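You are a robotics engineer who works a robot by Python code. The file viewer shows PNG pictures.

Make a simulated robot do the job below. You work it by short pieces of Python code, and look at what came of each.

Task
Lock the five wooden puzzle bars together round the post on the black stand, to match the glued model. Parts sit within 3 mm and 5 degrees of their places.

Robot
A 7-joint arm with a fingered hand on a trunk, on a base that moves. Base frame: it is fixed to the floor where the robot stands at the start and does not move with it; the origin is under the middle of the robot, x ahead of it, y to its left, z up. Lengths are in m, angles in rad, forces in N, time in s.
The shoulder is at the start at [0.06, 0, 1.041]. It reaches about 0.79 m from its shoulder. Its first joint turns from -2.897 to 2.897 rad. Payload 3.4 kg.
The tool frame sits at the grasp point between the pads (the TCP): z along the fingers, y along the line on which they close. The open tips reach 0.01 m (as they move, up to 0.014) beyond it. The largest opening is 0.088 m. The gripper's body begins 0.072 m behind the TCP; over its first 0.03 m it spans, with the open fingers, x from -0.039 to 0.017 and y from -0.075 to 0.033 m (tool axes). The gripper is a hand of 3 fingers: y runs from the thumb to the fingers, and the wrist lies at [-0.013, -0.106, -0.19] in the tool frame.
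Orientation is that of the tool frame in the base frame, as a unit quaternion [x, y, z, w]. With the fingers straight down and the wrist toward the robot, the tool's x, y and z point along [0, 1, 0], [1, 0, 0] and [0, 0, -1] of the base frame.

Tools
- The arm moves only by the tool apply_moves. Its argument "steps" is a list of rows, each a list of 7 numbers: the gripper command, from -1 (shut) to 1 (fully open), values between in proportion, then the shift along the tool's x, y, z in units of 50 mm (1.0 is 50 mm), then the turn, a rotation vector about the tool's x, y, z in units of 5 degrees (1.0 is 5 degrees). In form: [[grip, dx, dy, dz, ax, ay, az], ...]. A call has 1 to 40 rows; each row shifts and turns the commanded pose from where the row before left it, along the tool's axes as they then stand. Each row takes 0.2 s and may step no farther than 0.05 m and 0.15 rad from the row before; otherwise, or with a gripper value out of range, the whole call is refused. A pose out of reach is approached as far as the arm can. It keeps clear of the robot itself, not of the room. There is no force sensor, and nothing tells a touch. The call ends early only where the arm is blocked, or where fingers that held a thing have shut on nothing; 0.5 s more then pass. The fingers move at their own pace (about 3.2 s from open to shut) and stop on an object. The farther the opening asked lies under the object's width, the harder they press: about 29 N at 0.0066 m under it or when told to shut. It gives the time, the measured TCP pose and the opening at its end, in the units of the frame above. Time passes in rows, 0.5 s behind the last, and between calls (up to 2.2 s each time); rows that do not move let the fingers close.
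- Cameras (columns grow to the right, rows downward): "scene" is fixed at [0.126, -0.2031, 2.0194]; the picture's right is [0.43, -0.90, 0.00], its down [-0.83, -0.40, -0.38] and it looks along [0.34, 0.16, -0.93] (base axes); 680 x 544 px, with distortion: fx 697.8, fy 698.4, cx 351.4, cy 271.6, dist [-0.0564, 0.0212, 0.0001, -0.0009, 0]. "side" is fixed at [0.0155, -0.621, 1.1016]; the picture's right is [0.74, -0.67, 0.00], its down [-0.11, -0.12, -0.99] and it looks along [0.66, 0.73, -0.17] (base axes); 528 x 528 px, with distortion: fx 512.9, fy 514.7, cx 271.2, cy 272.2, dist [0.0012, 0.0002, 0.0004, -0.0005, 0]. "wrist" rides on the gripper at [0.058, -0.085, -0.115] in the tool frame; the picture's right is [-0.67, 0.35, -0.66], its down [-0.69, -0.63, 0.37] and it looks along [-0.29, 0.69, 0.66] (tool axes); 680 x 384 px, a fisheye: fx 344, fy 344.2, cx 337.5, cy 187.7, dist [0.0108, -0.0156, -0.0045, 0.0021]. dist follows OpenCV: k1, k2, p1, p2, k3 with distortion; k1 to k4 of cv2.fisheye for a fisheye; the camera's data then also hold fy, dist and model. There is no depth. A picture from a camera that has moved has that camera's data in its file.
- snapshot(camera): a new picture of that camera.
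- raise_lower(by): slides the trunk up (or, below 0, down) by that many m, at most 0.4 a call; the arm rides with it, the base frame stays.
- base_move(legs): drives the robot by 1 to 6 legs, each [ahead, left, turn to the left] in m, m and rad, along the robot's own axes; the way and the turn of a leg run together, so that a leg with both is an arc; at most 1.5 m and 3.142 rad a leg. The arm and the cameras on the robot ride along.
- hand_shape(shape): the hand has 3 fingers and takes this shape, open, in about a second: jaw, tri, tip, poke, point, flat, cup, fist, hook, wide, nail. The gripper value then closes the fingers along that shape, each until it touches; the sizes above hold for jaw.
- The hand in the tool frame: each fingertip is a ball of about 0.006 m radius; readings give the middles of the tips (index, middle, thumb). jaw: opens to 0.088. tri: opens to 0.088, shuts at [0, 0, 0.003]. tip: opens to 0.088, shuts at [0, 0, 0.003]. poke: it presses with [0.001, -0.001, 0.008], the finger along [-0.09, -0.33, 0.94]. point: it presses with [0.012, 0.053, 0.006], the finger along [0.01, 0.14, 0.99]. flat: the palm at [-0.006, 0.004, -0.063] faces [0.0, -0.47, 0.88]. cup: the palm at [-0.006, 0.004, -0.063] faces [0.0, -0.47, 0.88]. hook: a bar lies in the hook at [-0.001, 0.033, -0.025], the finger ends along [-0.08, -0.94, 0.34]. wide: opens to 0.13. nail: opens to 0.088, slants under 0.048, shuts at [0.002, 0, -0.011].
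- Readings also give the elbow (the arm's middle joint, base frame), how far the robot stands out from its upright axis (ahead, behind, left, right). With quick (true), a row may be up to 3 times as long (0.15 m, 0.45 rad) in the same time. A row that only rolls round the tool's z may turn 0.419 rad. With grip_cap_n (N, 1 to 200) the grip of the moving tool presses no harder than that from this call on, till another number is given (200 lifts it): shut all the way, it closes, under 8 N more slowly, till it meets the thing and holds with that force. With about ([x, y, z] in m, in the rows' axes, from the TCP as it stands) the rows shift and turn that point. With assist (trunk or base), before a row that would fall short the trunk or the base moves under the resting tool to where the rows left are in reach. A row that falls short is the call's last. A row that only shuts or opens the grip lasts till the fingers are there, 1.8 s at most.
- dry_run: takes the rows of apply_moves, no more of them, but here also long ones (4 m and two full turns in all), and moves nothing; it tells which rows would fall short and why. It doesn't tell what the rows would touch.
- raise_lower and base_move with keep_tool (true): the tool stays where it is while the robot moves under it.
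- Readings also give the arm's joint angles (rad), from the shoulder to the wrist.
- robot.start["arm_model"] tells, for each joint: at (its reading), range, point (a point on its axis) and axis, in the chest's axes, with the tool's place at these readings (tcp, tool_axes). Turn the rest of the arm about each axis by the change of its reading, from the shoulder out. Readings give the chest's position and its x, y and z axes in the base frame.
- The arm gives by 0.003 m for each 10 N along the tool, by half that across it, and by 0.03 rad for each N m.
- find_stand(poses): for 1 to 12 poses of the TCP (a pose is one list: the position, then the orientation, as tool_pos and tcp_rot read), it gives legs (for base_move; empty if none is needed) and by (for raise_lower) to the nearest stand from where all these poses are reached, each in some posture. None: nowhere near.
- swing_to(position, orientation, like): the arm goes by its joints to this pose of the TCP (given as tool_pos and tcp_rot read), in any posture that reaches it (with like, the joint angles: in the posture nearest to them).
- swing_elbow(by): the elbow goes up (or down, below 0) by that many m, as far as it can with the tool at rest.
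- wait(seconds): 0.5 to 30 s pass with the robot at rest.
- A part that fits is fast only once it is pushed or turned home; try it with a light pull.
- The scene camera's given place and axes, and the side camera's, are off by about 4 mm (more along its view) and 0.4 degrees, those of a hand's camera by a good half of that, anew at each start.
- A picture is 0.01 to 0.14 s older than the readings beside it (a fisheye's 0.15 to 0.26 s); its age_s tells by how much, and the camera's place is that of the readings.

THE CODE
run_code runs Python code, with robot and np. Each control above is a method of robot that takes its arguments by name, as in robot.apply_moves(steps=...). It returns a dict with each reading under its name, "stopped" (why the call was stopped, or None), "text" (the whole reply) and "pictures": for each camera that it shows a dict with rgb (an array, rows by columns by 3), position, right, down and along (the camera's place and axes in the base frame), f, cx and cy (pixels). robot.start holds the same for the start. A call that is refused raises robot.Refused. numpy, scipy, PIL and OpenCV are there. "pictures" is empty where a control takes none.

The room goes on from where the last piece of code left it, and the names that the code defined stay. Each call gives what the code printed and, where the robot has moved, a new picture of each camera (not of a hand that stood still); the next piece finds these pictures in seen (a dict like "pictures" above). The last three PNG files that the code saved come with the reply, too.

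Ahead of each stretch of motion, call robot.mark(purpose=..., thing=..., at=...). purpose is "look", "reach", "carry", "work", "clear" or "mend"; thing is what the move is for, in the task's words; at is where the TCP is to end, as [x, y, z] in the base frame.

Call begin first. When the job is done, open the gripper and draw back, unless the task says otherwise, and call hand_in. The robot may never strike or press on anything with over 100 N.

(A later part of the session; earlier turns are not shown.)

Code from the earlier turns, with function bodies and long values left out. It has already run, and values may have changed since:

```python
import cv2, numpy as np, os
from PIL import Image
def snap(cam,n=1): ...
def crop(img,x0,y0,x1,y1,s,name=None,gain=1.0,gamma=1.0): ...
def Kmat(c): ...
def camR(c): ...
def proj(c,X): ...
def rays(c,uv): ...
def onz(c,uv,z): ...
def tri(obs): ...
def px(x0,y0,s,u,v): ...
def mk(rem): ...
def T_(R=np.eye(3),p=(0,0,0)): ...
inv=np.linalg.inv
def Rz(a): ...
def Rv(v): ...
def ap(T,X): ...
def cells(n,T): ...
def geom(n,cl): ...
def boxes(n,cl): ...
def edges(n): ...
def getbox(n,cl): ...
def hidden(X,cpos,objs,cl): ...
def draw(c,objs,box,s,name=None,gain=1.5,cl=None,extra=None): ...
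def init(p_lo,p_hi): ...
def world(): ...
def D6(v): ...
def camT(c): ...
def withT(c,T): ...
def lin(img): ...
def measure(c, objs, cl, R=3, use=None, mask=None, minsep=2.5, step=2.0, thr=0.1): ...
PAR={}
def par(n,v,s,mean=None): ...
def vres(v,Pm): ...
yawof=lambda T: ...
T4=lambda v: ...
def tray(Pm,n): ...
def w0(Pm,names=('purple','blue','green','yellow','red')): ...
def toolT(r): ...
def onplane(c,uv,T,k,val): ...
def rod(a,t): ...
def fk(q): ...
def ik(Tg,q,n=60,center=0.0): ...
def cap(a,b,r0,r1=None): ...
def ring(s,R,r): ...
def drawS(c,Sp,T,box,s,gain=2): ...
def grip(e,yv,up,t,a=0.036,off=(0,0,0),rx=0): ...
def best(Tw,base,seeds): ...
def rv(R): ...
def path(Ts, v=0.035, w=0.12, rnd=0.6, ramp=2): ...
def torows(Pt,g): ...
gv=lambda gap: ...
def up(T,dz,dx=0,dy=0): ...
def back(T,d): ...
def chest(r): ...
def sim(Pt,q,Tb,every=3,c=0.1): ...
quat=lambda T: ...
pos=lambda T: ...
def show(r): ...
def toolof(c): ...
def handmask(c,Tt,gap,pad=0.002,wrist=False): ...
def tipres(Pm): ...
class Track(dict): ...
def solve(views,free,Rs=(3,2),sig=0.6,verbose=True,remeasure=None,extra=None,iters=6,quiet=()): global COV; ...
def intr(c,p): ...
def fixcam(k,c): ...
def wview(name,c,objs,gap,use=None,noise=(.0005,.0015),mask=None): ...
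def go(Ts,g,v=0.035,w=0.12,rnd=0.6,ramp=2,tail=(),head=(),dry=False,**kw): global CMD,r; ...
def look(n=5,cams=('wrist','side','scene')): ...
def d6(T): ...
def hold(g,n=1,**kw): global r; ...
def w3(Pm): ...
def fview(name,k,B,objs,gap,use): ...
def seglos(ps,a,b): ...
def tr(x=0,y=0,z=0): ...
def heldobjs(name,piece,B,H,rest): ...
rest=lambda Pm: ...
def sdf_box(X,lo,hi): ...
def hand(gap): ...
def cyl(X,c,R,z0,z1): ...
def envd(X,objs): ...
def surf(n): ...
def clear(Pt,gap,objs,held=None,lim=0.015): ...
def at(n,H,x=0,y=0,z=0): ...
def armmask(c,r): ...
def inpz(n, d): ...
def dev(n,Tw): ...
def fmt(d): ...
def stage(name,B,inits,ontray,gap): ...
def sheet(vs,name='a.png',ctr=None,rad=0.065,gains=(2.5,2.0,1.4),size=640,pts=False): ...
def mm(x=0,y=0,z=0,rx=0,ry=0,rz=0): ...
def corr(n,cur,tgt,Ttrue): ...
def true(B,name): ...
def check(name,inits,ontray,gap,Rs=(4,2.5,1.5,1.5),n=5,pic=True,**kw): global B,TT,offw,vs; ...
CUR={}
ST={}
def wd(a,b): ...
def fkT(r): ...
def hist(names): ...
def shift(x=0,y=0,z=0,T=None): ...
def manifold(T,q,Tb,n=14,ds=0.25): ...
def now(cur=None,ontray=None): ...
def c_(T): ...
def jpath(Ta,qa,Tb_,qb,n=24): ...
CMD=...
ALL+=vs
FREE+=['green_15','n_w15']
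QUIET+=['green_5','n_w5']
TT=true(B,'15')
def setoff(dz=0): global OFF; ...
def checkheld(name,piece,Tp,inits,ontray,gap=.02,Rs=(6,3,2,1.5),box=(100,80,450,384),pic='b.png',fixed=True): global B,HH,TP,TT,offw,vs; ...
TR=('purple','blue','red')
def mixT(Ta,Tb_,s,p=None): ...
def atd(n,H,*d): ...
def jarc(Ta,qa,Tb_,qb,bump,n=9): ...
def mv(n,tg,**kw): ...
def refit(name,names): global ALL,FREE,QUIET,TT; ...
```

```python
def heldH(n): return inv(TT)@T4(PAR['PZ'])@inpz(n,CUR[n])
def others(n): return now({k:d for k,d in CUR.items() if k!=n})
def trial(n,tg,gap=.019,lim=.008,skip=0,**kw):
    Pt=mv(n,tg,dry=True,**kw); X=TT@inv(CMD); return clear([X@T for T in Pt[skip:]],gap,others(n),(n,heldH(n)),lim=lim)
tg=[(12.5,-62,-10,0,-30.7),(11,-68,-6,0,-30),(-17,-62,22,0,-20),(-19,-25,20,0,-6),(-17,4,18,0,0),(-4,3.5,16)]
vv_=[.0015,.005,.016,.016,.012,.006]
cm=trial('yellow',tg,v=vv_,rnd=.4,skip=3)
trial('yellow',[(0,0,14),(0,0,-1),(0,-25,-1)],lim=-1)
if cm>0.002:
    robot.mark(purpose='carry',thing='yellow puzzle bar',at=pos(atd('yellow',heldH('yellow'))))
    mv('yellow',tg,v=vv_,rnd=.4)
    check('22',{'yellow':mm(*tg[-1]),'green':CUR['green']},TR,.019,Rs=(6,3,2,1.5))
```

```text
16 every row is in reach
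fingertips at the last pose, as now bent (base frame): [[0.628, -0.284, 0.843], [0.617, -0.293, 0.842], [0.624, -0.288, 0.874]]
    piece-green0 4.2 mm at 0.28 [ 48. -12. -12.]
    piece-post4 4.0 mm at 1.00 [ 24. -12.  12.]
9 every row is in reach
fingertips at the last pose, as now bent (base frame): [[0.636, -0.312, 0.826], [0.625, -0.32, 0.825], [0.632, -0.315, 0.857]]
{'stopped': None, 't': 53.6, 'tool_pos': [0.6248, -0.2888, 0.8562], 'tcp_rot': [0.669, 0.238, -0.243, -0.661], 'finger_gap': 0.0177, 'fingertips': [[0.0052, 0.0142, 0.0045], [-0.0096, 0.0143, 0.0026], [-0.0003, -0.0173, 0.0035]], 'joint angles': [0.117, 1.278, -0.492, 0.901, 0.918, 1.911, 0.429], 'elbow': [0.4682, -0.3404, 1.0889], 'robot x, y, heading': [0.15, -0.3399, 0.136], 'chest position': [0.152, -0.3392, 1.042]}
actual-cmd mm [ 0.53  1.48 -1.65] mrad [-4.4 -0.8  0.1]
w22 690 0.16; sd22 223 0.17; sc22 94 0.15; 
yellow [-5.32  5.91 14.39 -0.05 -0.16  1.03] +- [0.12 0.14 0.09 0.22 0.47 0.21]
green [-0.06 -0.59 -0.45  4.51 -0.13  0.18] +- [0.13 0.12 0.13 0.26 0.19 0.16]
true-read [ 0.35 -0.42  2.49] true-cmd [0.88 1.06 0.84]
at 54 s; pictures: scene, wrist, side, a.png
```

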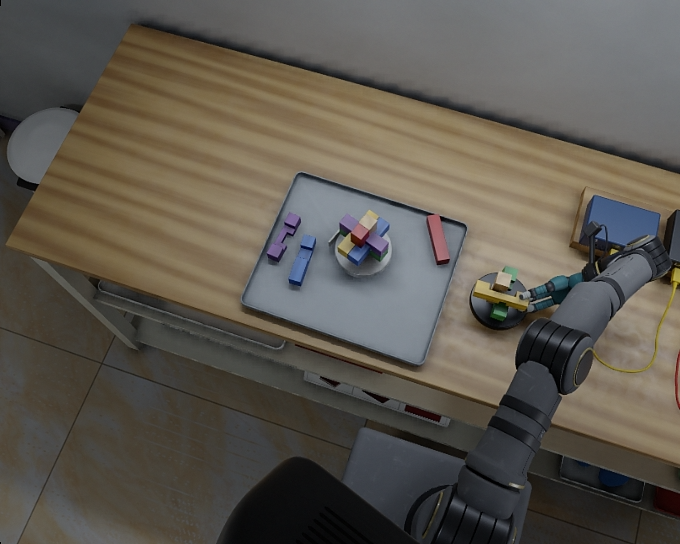

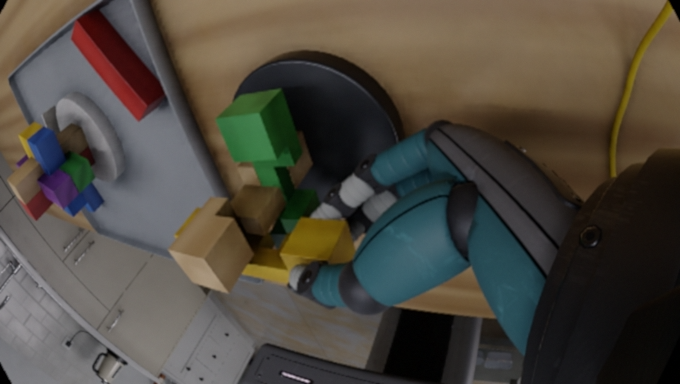

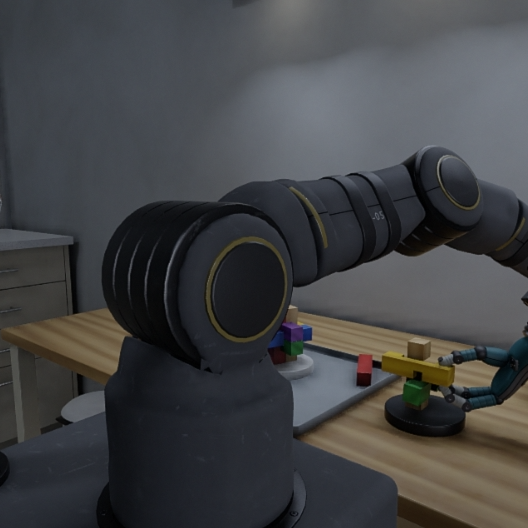

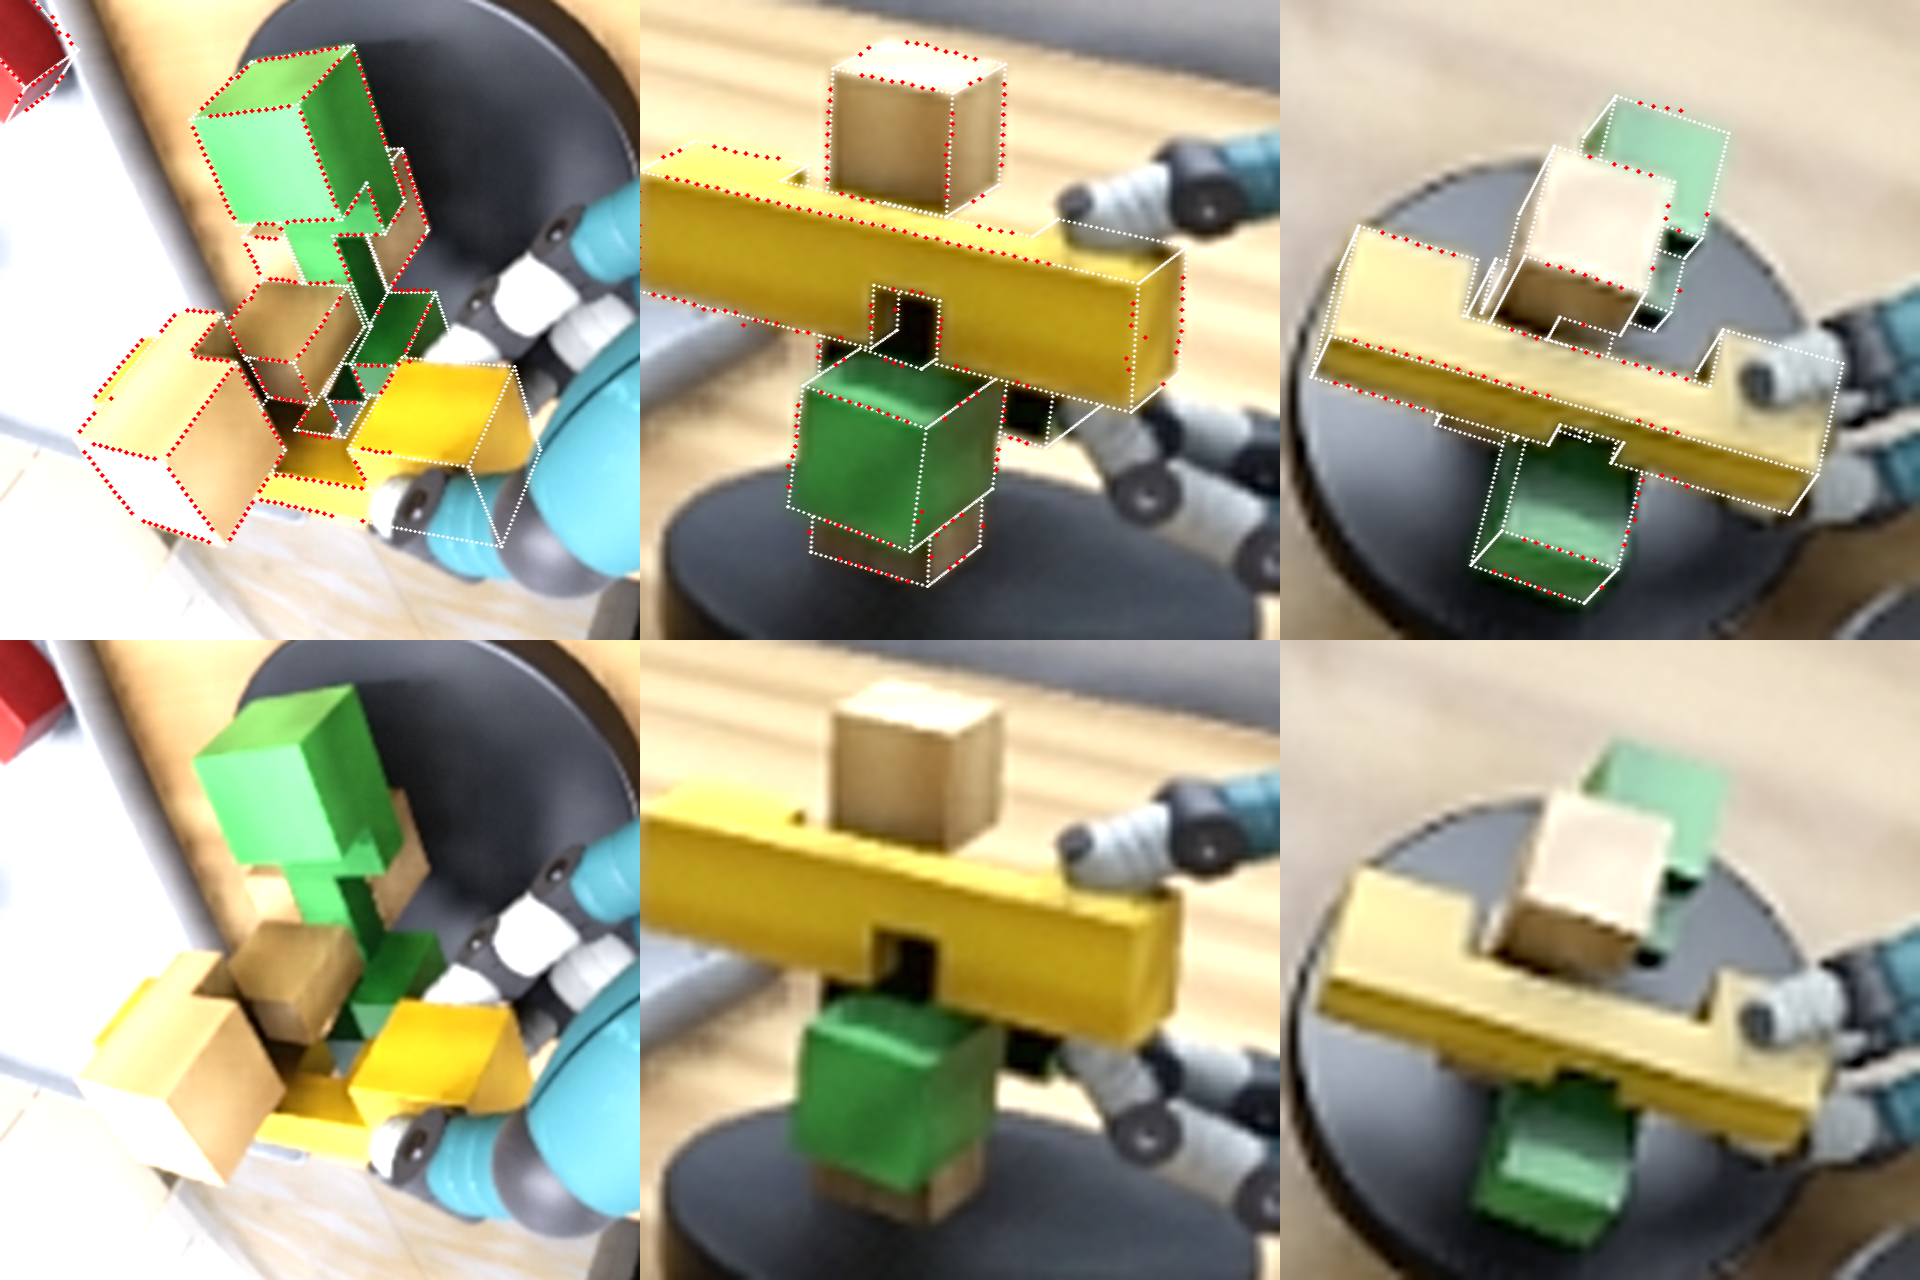

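```python
refit('22',['yellow','green'])
mv('yellow',[(-2.8,0.6,13.2,1.0,0,0)],v=.003)
check('23',{'yellow':mm(-2.8,0.6,13.2,1.0),'green':CUR['green']},TR,.019,pic=False)
```

```text
scene 349 0.17; side 525 0.12; w0 308 0.13; w1 475 0.13; w2 259 0.17; w4 614 0.18; sd4 59 0.20; sc4 59 0.20; w5 291 0.16; sd5 182 0.13; sc5 54 0.14; w15 474 0.11; sd15 190 0.12; sc15 65 0.12; w19 626 0.17; sd19 291 0.10; sc19 96 0.17; w22 689 0.15; sd22 225 0.17; sc22 95 0.17; 
wrist [ 0.48  2.07 -0.33 -1.57 -0.2  -2.83] +- [0.5 0.6 0.8 1.7 1.7 1. ]
zb [795.13] +- [0.6]
PZ [ 635.43 -257.41  843.6   135.9 ] +- [0.6 0.6 0.6 3. ]
cl [0.26 0.3  0.27] +- [0.  0.1 0. ]
yellow [-5.29  5.84 14.42 -0.05 -0.21  1.14]
green [-0.06 -0.58 -0.44  4.5  -0.12  0.29]
{'stopped': None, 't': 54.7, 'tool_pos': [0.6285, -0.2945, 0.8554], 'tcp_rot': [-0.661, -0.231, 0.239, 0.673], 'finger_gap': 0.0177, 'fingertips': [[0.0052, 0.0142, 0.0045], [-0.0096, 0.0143, 0.0026], [-0.0003, -0.0173, 0.0035]], 'joint angles': [0.152, 1.312, -0.478, 0.846, 0.935, 1.936, 0.449], 'elbow': [0.4698, -0.3529, 1.0789], 'robot x, y, heading': [0.15, -0.3399, 0.136], 'chest position': [0.152, -0.3392, 1.042]}
actual-cmd mm [1.54 1.56 0.6 ] mrad [0.8 6.5 1.2]
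w23 651 0.15; sd23 218 0.18; sc23 96 0.12; 
yellow [-1.33  0.62 13.92  1.27 -0.09  0.21] +- [0.13 0.16 0.09 0.23 0.5  0.23]
green [ 0.   -0.72 -0.31  4.52 -0.16  0.24] +- [0.13 0.13 0.13 0.26 0.19 0.17]
true-read [ 1.64 -0.99  0.76] true-cmd [3.18 0.58 1.36]
at 55 s; pictures: scene, wrist, side
```

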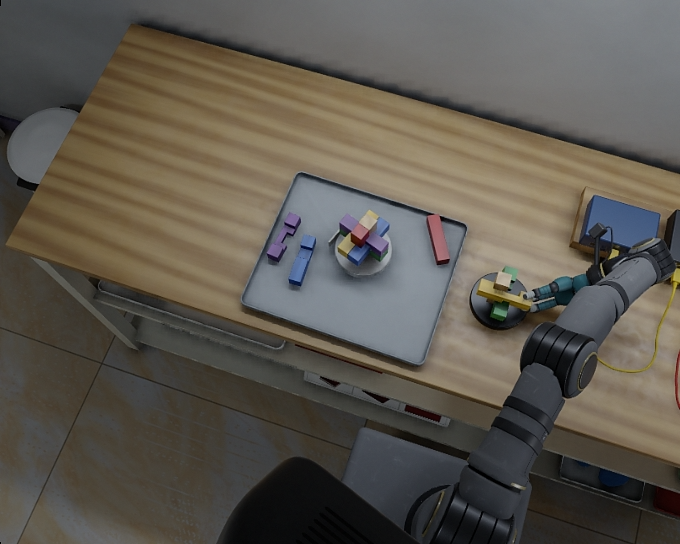

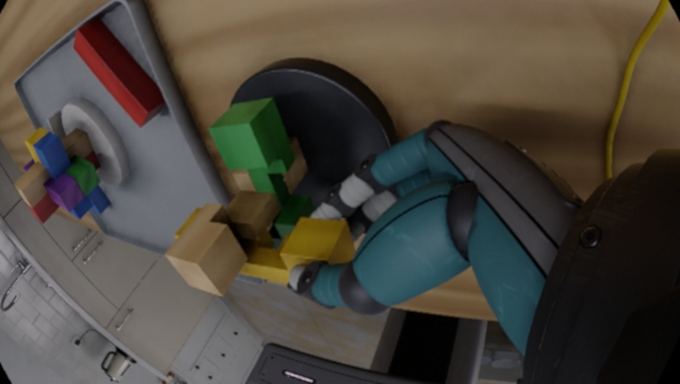

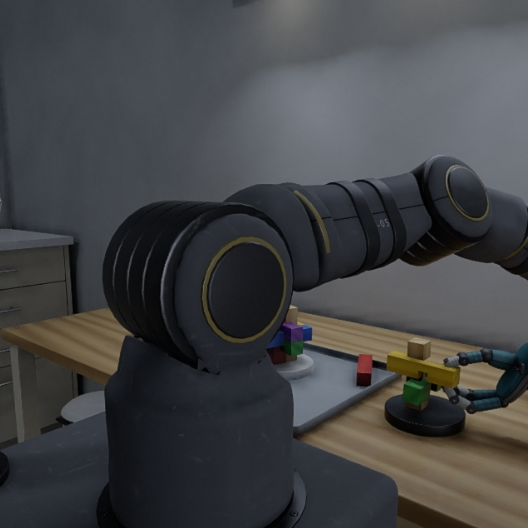

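```python
NK=[23]
def nudge(n,x=0,y=0,z=0,v=.0012,pic=False,exp=None,**kw):
    go([shift(x,y,z)],-1,v=v,ramp=0,tail=[-1,-1]); NK[0]+=1
    ini={n:CUR[n]+mm(x,y,z)}; ini.update({k:d for k,d in CUR.items() if k!=n}); ini.update(exp or {})
    check(str(NK[0]),ini,TR,.019,pic=pic,**kw)
nudge('yellow',-0.8,-0.8,-2.2)
```

```text
{'stopped': None, 't': 55.8, 'tool_pos': [0.6281, -0.2949, 0.854], 'tcp_rot': [-0.661, -0.231, 0.238, 0.673], 'finger_gap': 0.0178, 'fingertips': [[0.0052, 0.0142, 0.0045], [-0.0096, 0.0143, 0.0026], [-0.0003, -0.0173, 0.0035]], 'joint angles': [0.152, 1.312, -0.478, 0.852, 0.934, 1.932, 0.443], 'elbow': [0.4698, -0.3529, 1.0789], 'robot x, y, heading': [0.15, -0.3399, 0.136], 'chest position': [0.152, -0.3392, 1.042]}
actual-cmd mm [0.79 1.43 1.57] mrad [0.8 5.5 1.5]
w24 655 0.14; sd24 212 0.13; sc24 106 0.11; 
yellow [-2.29 -0.11 12.    1.42  0.85 -0.03] +- [0.12 0.16 0.08 0.21 0.45 0.26]
green [-0.   -0.62 -0.42  4.5  -0.15  0.25] +- [0.13 0.13 0.12 0.25 0.18 0.18]
true-read [ 2.36 -1.23  0.02] true-cmd [3.15 0.19 1.59]
at 56 s; pictures: scene, wrist, side
```

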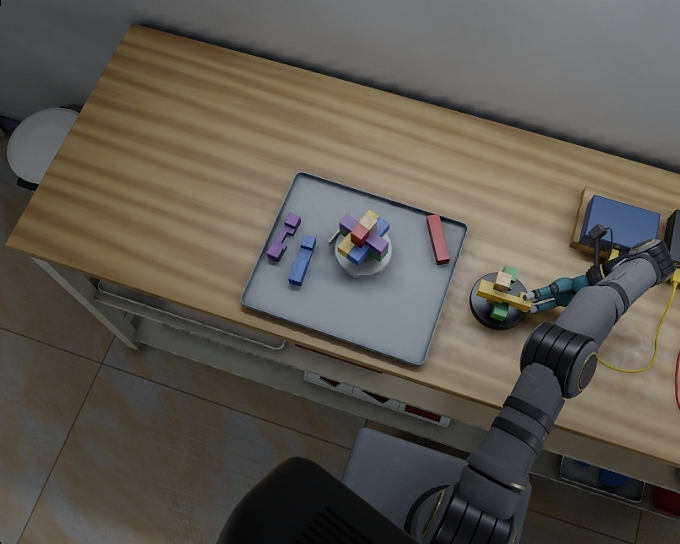

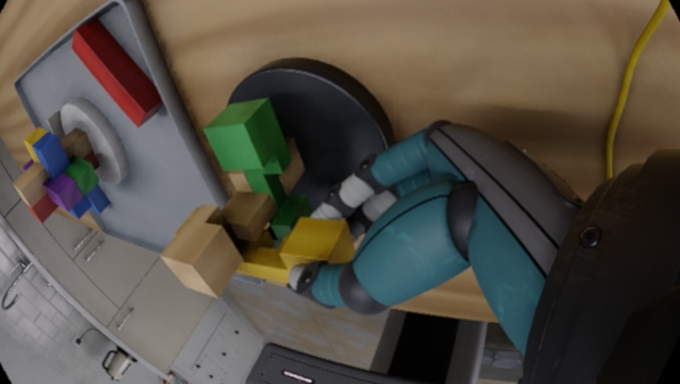

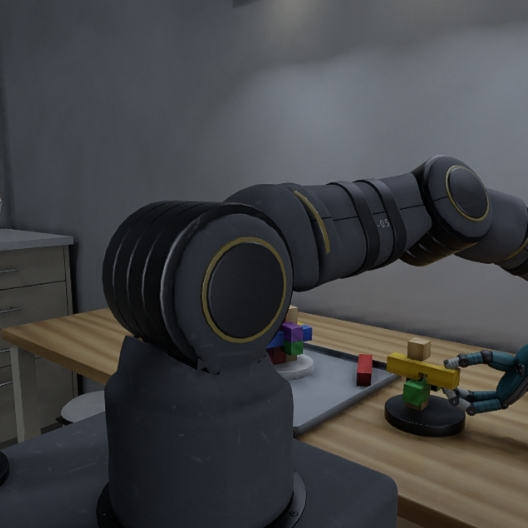

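```python
robot.mark(purpose='work',thing='yellow puzzle bar',at=pos(atd('yellow',heldH('yellow'))))
nudge('yellow',0,0,-1.7,v=.0009,exp={'green':mm(0,0,-.4,2)})
```

```text
{'stopped': None, 't': 56.7, 'tool_pos': [0.6285, -0.2954, 0.8517], 'tcp_rot': [-0.661, -0.231, 0.238, 0.673], 'finger_gap': 0.0168, 'fingertips': [[0.0051, 0.0144, 0.0025], [-0.0089, 0.0155, 0.0039], [-0.0003, -0.0173, 0.0035]], 'joint angles': [0.155, 1.319, -0.476, 0.845, 0.934, 1.934, 0.445], 'elbow': [0.4699, -0.3515, 1.0777], 'robot x, y, heading': [0.15, -0.3399, 0.136], 'chest position': [0.1519, -0.339, 1.042]}
actual-cmd mm [2.05 1.19 1.53] mrad [2.8 4.2 2.4]
w25 647 0.14; sd25 206 0.12; sc25 99 0.09; 
yellow [-2.21  0.01 11.05  2.07  1.25  0.17] +- [0.13 0.15 0.08 0.21 0.44 0.26]
green [-0.03 -0.56 -0.21  3.63 -0.22  0.24] +- [0.14 0.14 0.12 0.25 0.19 0.18]
true-read [ 1.39 -1.09  0.42] true-cmd [3.44 0.1  1.95]
at 57 s; pictures: scene, wrist, side
```

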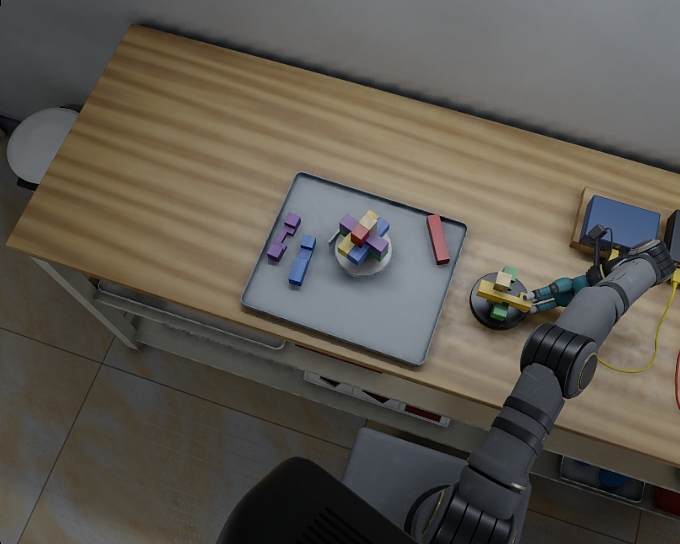

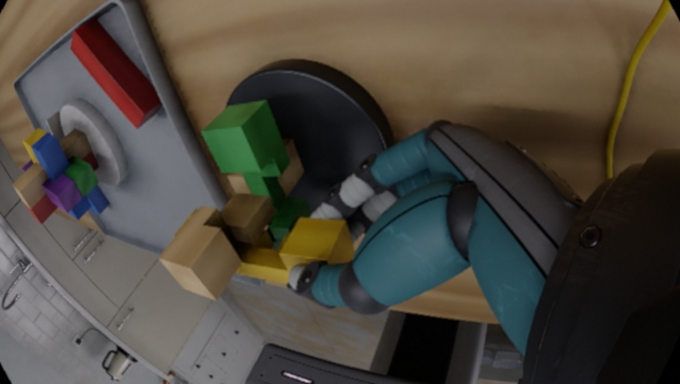

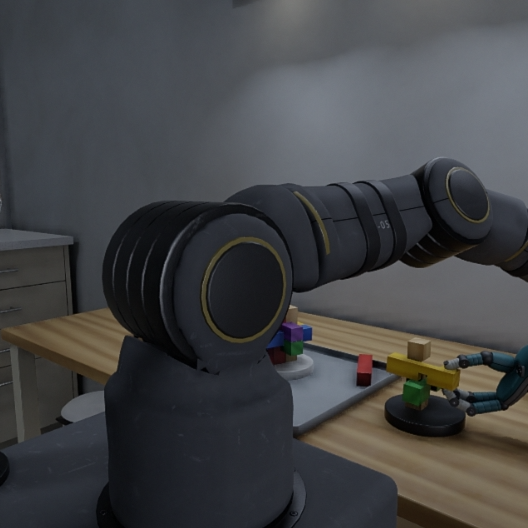

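```python
nudge('yellow',0,1.7,0,v=.0009,exp={'green':mm(0,0,-.4,1)})
```

```text
{'stopped': None, 't': 57.6, 'tool_pos': [0.6272, -0.2942, 0.8511], 'tcp_rot': [-0.661, -0.231, 0.238, 0.673], 'finger_gap': 0.0168, 'fingertips': [[0.0051, 0.0144, 0.0025], [-0.0089, 0.0155, 0.0039], [-0.0003, -0.0173, 0.0035]], 'joint angles': [0.152, 1.316, -0.476, 0.852, 0.934, 1.929, 0.443], 'elbow': [0.469, -0.3508, 1.0775], 'robot x, y, heading': [0.15, -0.3399, 0.136], 'chest position': [0.1519, -0.3393, 1.042]}
actual-cmd mm [1.18 1.33 1.09] mrad [0.8 7.2 3.3]
w26 662 0.14; sd26 211 0.13; sc26 101 0.09; 
yellow [-1.18  0.74 10.29  1.77  1.73 -2.08] +- [0.11 0.13 0.08 0.2  0.42 0.19]
green [-0.16  0.31 -0.22  0.13 -0.57 -0.25] +- [0.14 0.14 0.13 0.25 0.19 0.18]
true-read [ 2.14 -2.    0.25] true-cmd [ 3.32 -0.66  1.34]
at 58 s; pictures: scene, wrist, side
```

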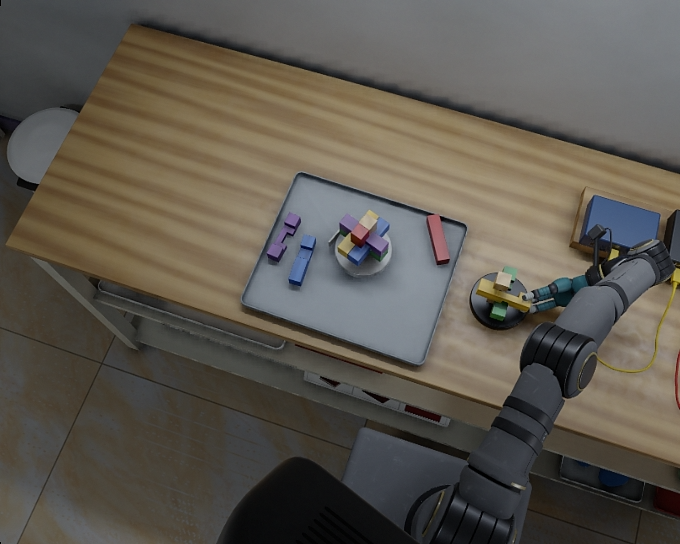

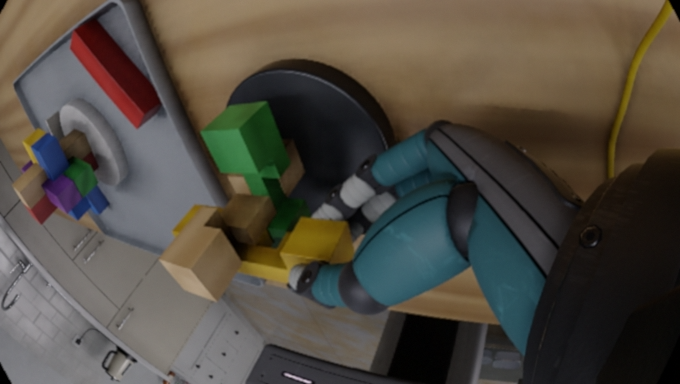

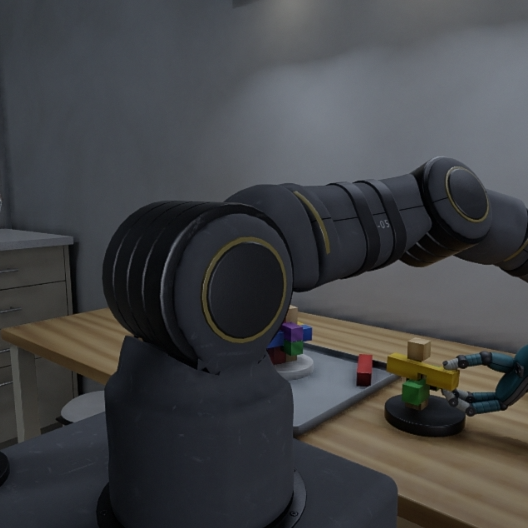

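```python
sheet(vs,pts=True,gains=(1.8,1.8,1.2))
for n in ['22','23','24','25','26']: print(n,d6(inv(HH)@inv(true(ST[n][0],n))@T4(PAR['PZ'])@inpz('yellow',PAR['yellow_'+n])))
hist(['22','23','24','25','26'])
```

```text
22 [-0.29 -0.    0.15 -0.6   1.13 -0.09]
23 [-0.24 -0.15 -0.03 -0.91  1.29  0.03]
24 [ 0.2  -0.31 -0.15 -0.06  1.07 -0.11]
25 [ 0.45  0.07 -0.35  0.35  1.28  0.53]
26 [ 0.24 -0.05  0.91  0.79 -0.98  0.26]
22 vision [ 1.53  0.18  0.57 -6.4   0.78  2.06] fk [ 0.43  0.34 -0.35 -4.7   1.16  0.86] cam [ 0.73  1.4  -1.65 -4.49 -0.19  0.1 ] tcp [-1.58  1.69 -0.71 -5.88 -0.1  -0.14]
23 vision [ 3.23  0.14  1.36 -3.72  4.69  3.09] fk [1.71 0.11 0.73 1.81 4.92 2.56] cam [1.73 1.34 0.6  1.68 6.36 1.2 ] tcp [-0.42  0.86  0.45  2.59  6.    3.15]
24 vision [ 3.15 -0.24  1.59  1.19  6.21  2.44] fk [1.66 0.49 1.43 2.46 3.66 2.51] cam [0.98 1.31 1.57 1.48 5.3  1.51] tcp [-0.07  1.32  1.25  2.87  4.62  1.8 ]
25 vision [ 3.42 -0.36  1.95  1.38  6.29  2.44] fk [1.35 0.45 1.59 4.04 6.92 2.74] cam [2.19 0.9  1.53 3.39 3.74 2.43] tcp [0.26 0.77 0.65 2.87 4.62 1.8 ]
26 vision [ 3.2  -1.11  1.34  0.93  6.19  2.47] fk [ 1.26 -0.75  1.06  3.14  5.22  1.88] cam [1.35 1.16 1.09 1.81 7.06 3.33] tcp [-0.87  0.44  0.05  2.87  4.62  1.8 ]
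at 58 s; pictures: a.png
```

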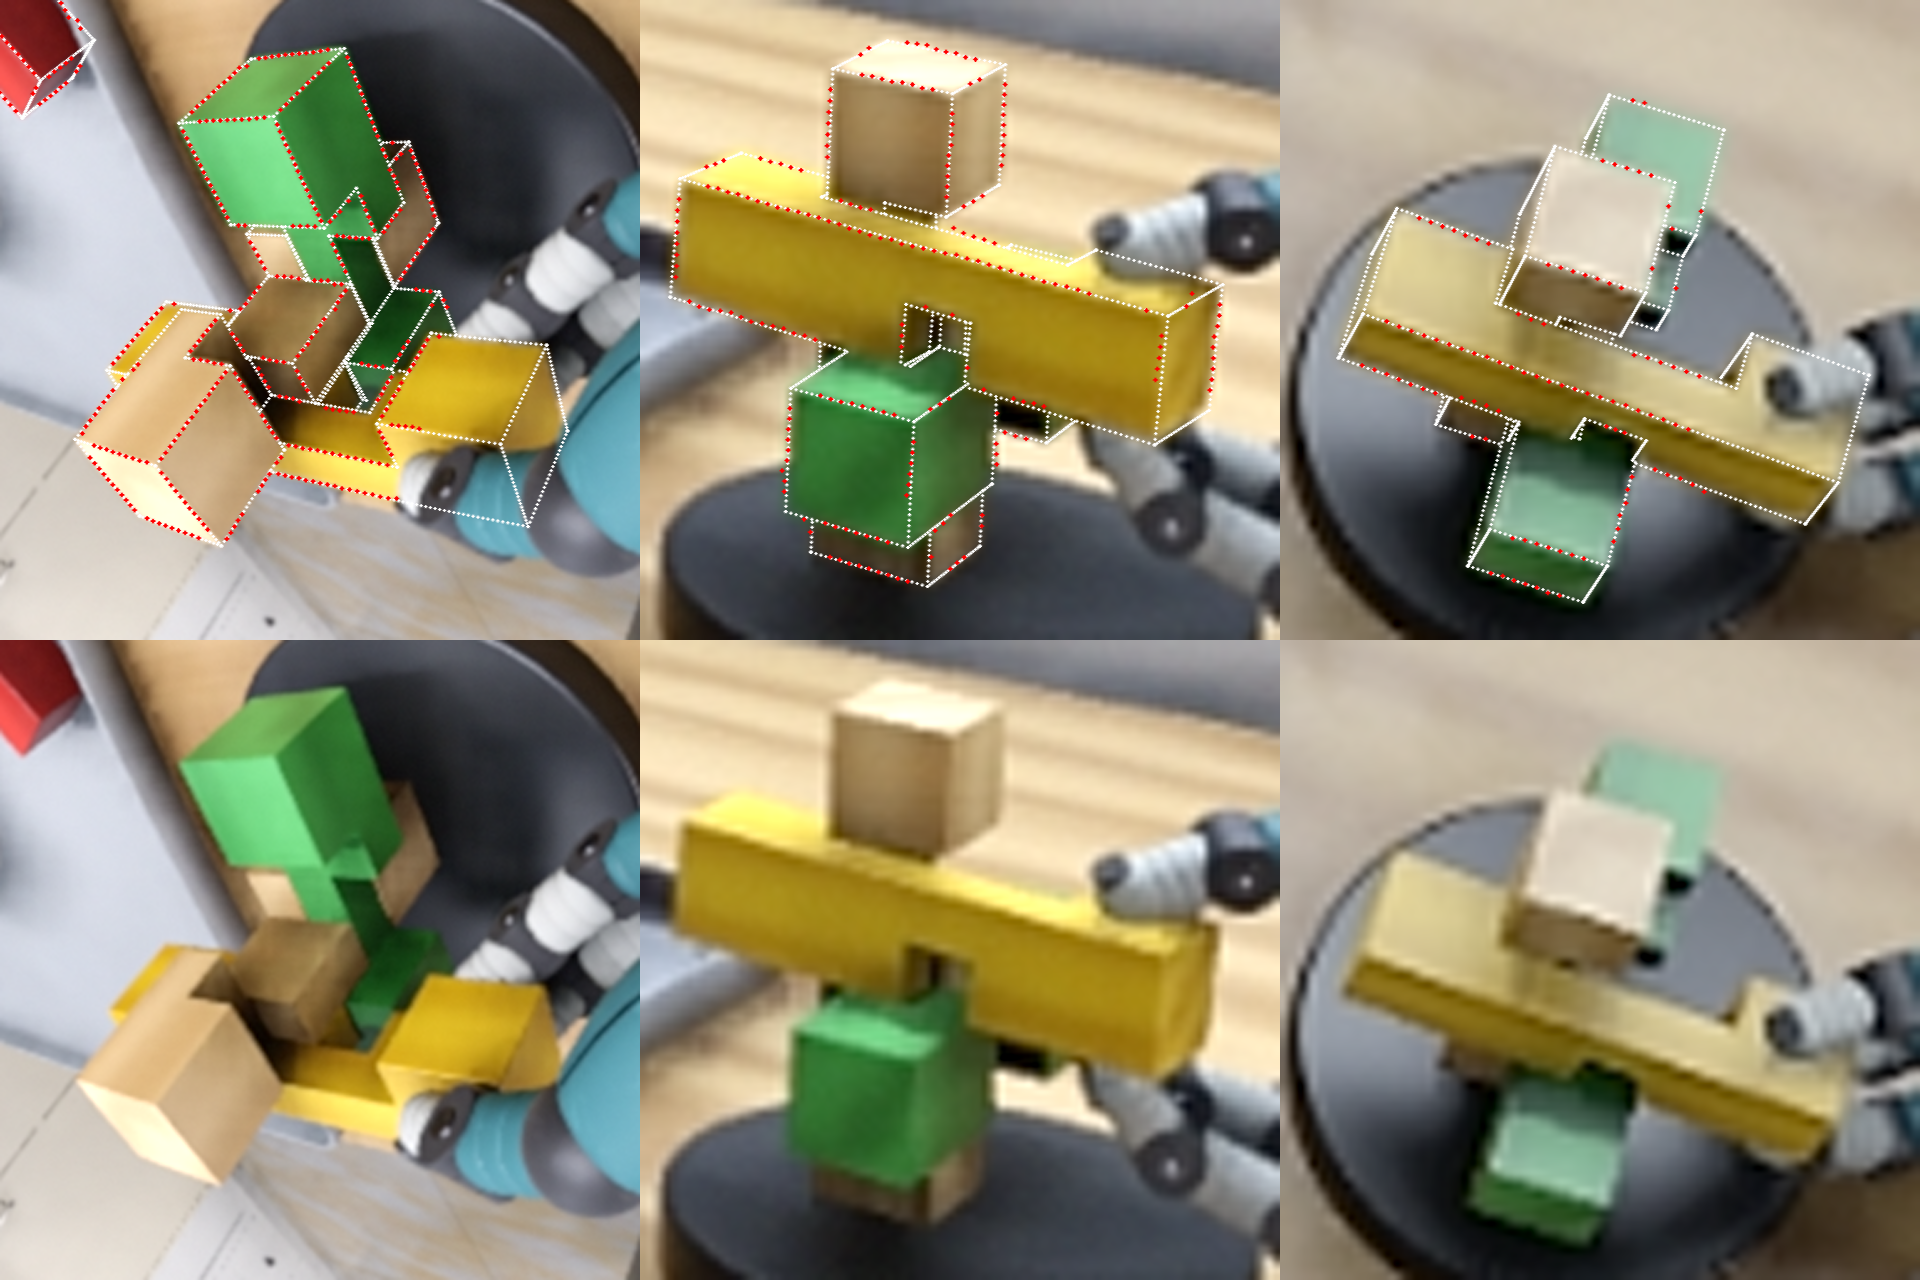

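```python
nudge('yellow',2.4,-0.45,-0.2,v=.0012,exp={'yellow':mm(0.2,.3,10,1.5,1,-.5)})
```

```text
{'stopped': None, 't': 58.7, 'tool_pos': [0.6303, -0.2937, 0.8512], 'tcp_rot': [-0.661, -0.232, 0.239, 0.673], 'finger_gap': 0.0168, 'fingertips': [[0.0051, 0.0144, 0.0025], [-0.0089, 0.0155, 0.0039], [-0.0003, -0.0173, 0.0035]], 'joint angles': [0.155, 1.325, -0.475, 0.833, 0.937, 1.934, 0.452], 'elbow': [0.4724, -0.351, 1.0777], 'robot x, y, heading': [0.15, -0.3399, 0.136], 'chest position': [0.1519, -0.3394, 1.042]}
actual-cmd mm [0.11 0.95 1.73] mrad [2.3 6.1 1.9]
w27 660 0.15; sd27 204 0.13; sc27 104 0.11; 
yellow [-1.28  0.68 10.34  2.11  1.76  0.23] +- [0.12 0.13 0.08 0.2  0.43 0.19]
green [ 0.03  0.35 -0.28  0.11 -0.13 -0.11] +- [0.14 0.14 0.12 0.25 0.18 0.19]
true-read [ 2.07 -1.11 -0.49] true-cmd [ 2.18 -0.16  1.24]
at 59 s; pictures: scene, wrist, side
```

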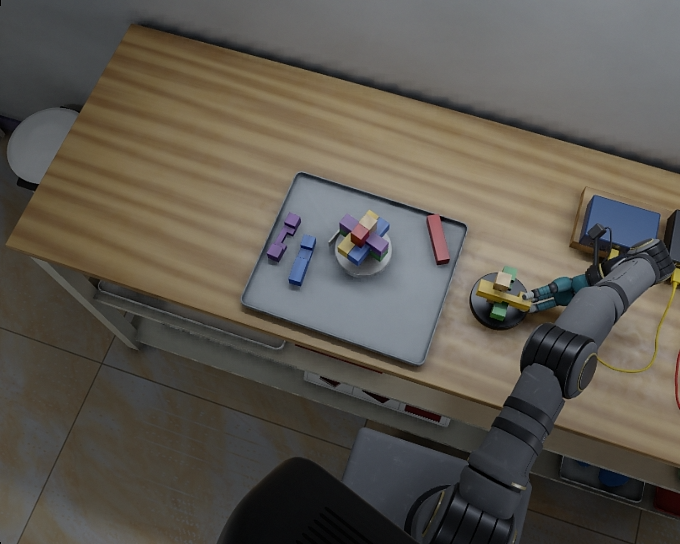

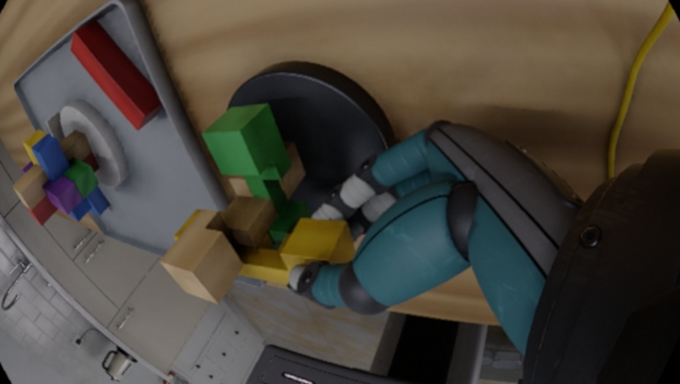

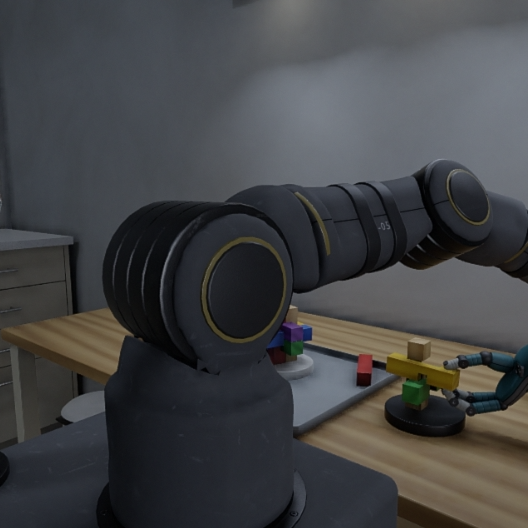

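```python
nudge('yellow',1.5,-0.4,0.5,v=.001,exp={'yellow':mm(0,.3,10.4,1.6,1.3,0)})
```

```text
{'stopped': None, 't': 59.6, 'tool_pos': [0.632, -0.2933, 0.8522], 'tcp_rot': [-0.661, -0.231, 0.238, 0.673], 'finger_gap': 0.0175, 'fingertips': [[0.0051, 0.0144, 0.0025], [-0.0089, 0.0155, 0.0039], [-0.0011, -0.0172, 0.003]], 'joint angles': [0.159, 1.33, -0.473, 0.819, 0.937, 1.937, 0.459], 'elbow': [0.469, -0.3525, 1.0697], 'robot x, y, heading': [0.15, -0.3399, 0.136], 'chest position': [0.152, -0.3392, 1.0419]}
actual-cmd mm [0.07 2.25 1.56] mrad [1.6 5.9 2.1]
w28 628 0.15; sd28 204 0.17; sc28 93 0.12; 
yellow [ 0.33  0.42 10.35  1.84 -0.16  0.7 ] +- [0.15 0.16 0.1  0.24 0.53 0.29]
green [ 0.05 -0.18 -0.28  1.86 -0.13  0.05] +- [0.14 0.14 0.13 0.25 0.19 0.19]
true-read [ 2.19 -2.3  -0.33] true-cmd [ 2.27 -0.06  1.23]
at 60 s; pictures: scene, wrist, side
```

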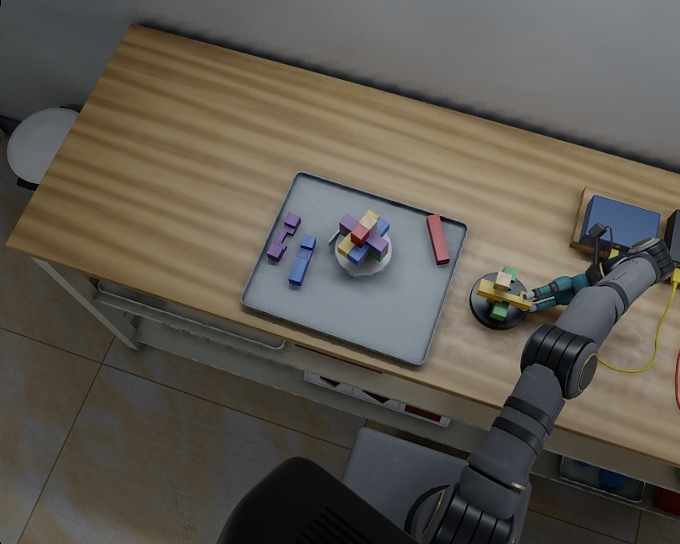

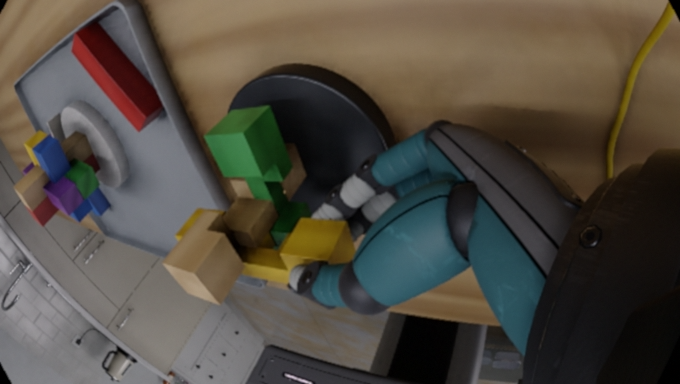

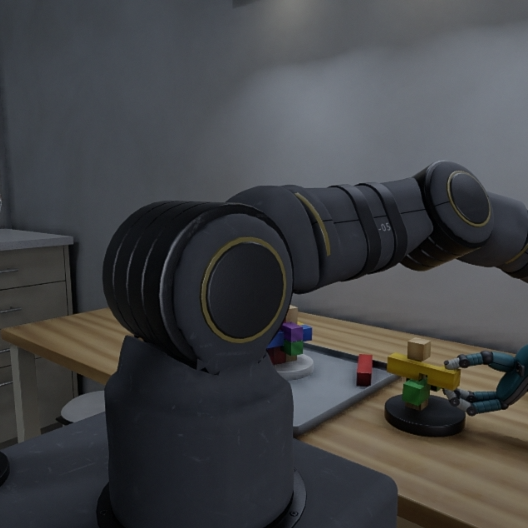

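```python
nudge('yellow',-0.15,-0.1,-5,v=.0015)
```

```text
{'stopped': None, 't': 61.0, 'tool_pos': [0.6315, -0.2947, 0.8478], 'tcp_rot': [-0.66, -0.231, 0.238, 0.674], 'finger_gap': 0.0182, 'fingertips': [[0.005, 0.0102, 0.0026], [-0.008, 0.013, 0.0029], [0.0, -0.0202, 0.0026]], 'joint angles': [0.166, 1.347, -0.469, 0.798, 0.941, 1.939, 0.463], 'elbow': [0.4684, -0.3544, 1.0721], 'robot x, y, heading': [0.15, -0.3399, 0.136], 'chest position': [0.1504, -0.3384, 1.042]}
actual-cmd mm [0.92 0.63 3.5 ] mrad [4.9 6.3 3.1]
w29 599 0.14; sd29 165 0.20; sc29 106 0.09; 
yellow [ 2.    1.05  4.43 -2.    0.68 -0.4 ] +- [0.18 0.26 0.18 0.5  0.86 0.41]
green [-0.15 -0.33 -0.28  3.34 -0.94 -0.32] +- [0.15 0.14 0.12 0.25 0.18 0.18]
true-read [ 1.68 -0.79 -0.42] true-cmd [ 2.6  -0.16  3.08]
at 61 s; pictures: scene, wrist, side
```

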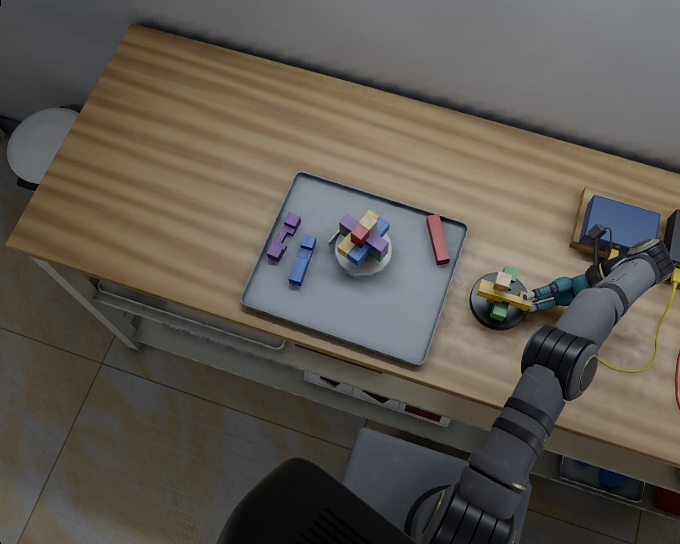

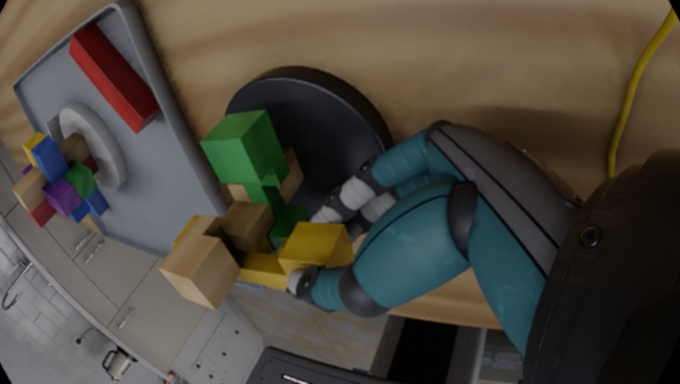

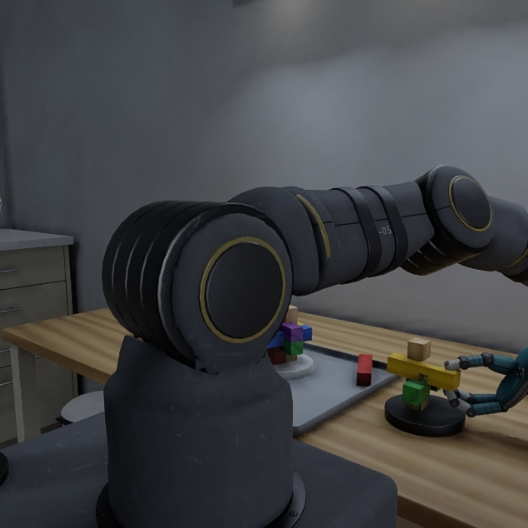

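```python
check('29',{'yellow':PAR['yellow_28'].copy(),'green':CUR['green']},TR,.019,gains=(1.8,1.8,1.2))
a=draw(vs[0]['cam'](PAR),vs[0]['objs'](PAR),(215,170,335,290),8,None,3.5); b=draw(vs[0]['cam'](PAR),[],(215,170,335,290),8,None,3.5)
Image.fromarray(np.hstack([a,b])).save('b.png')
a=draw(vs[1]['cam'](PAR),vs[1]['objs'](PAR),(398,358,438,398),22,None,2.5); b=draw(vs[1]['cam'](PAR),[],(398,358,438,398),22,None,2.5)
Image.fromarray(np.hstack([a,b])).save('c.png')
```

```text
actual-cmd mm [0.92 0.63 3.5 ] mrad [4.9 6.3 3.1]
w29 634 0.14; sd29 204 0.13; sc29 103 0.10; 
yellow [-0.29  0.06 10.3   2.9   0.24  1.74] +- [0.14 0.16 0.1  0.25 0.53 0.28]
green [-0.15 -0.32 -0.25  3.36 -0.95 -0.36] +- [0.14 0.14 0.12 0.25 0.18 0.18]
true-read [ 1.65 -0.78 -0.42] true-cmd [ 2.57 -0.15  3.08]
at 61 s; pictures: a.png, b.png, c.png
```

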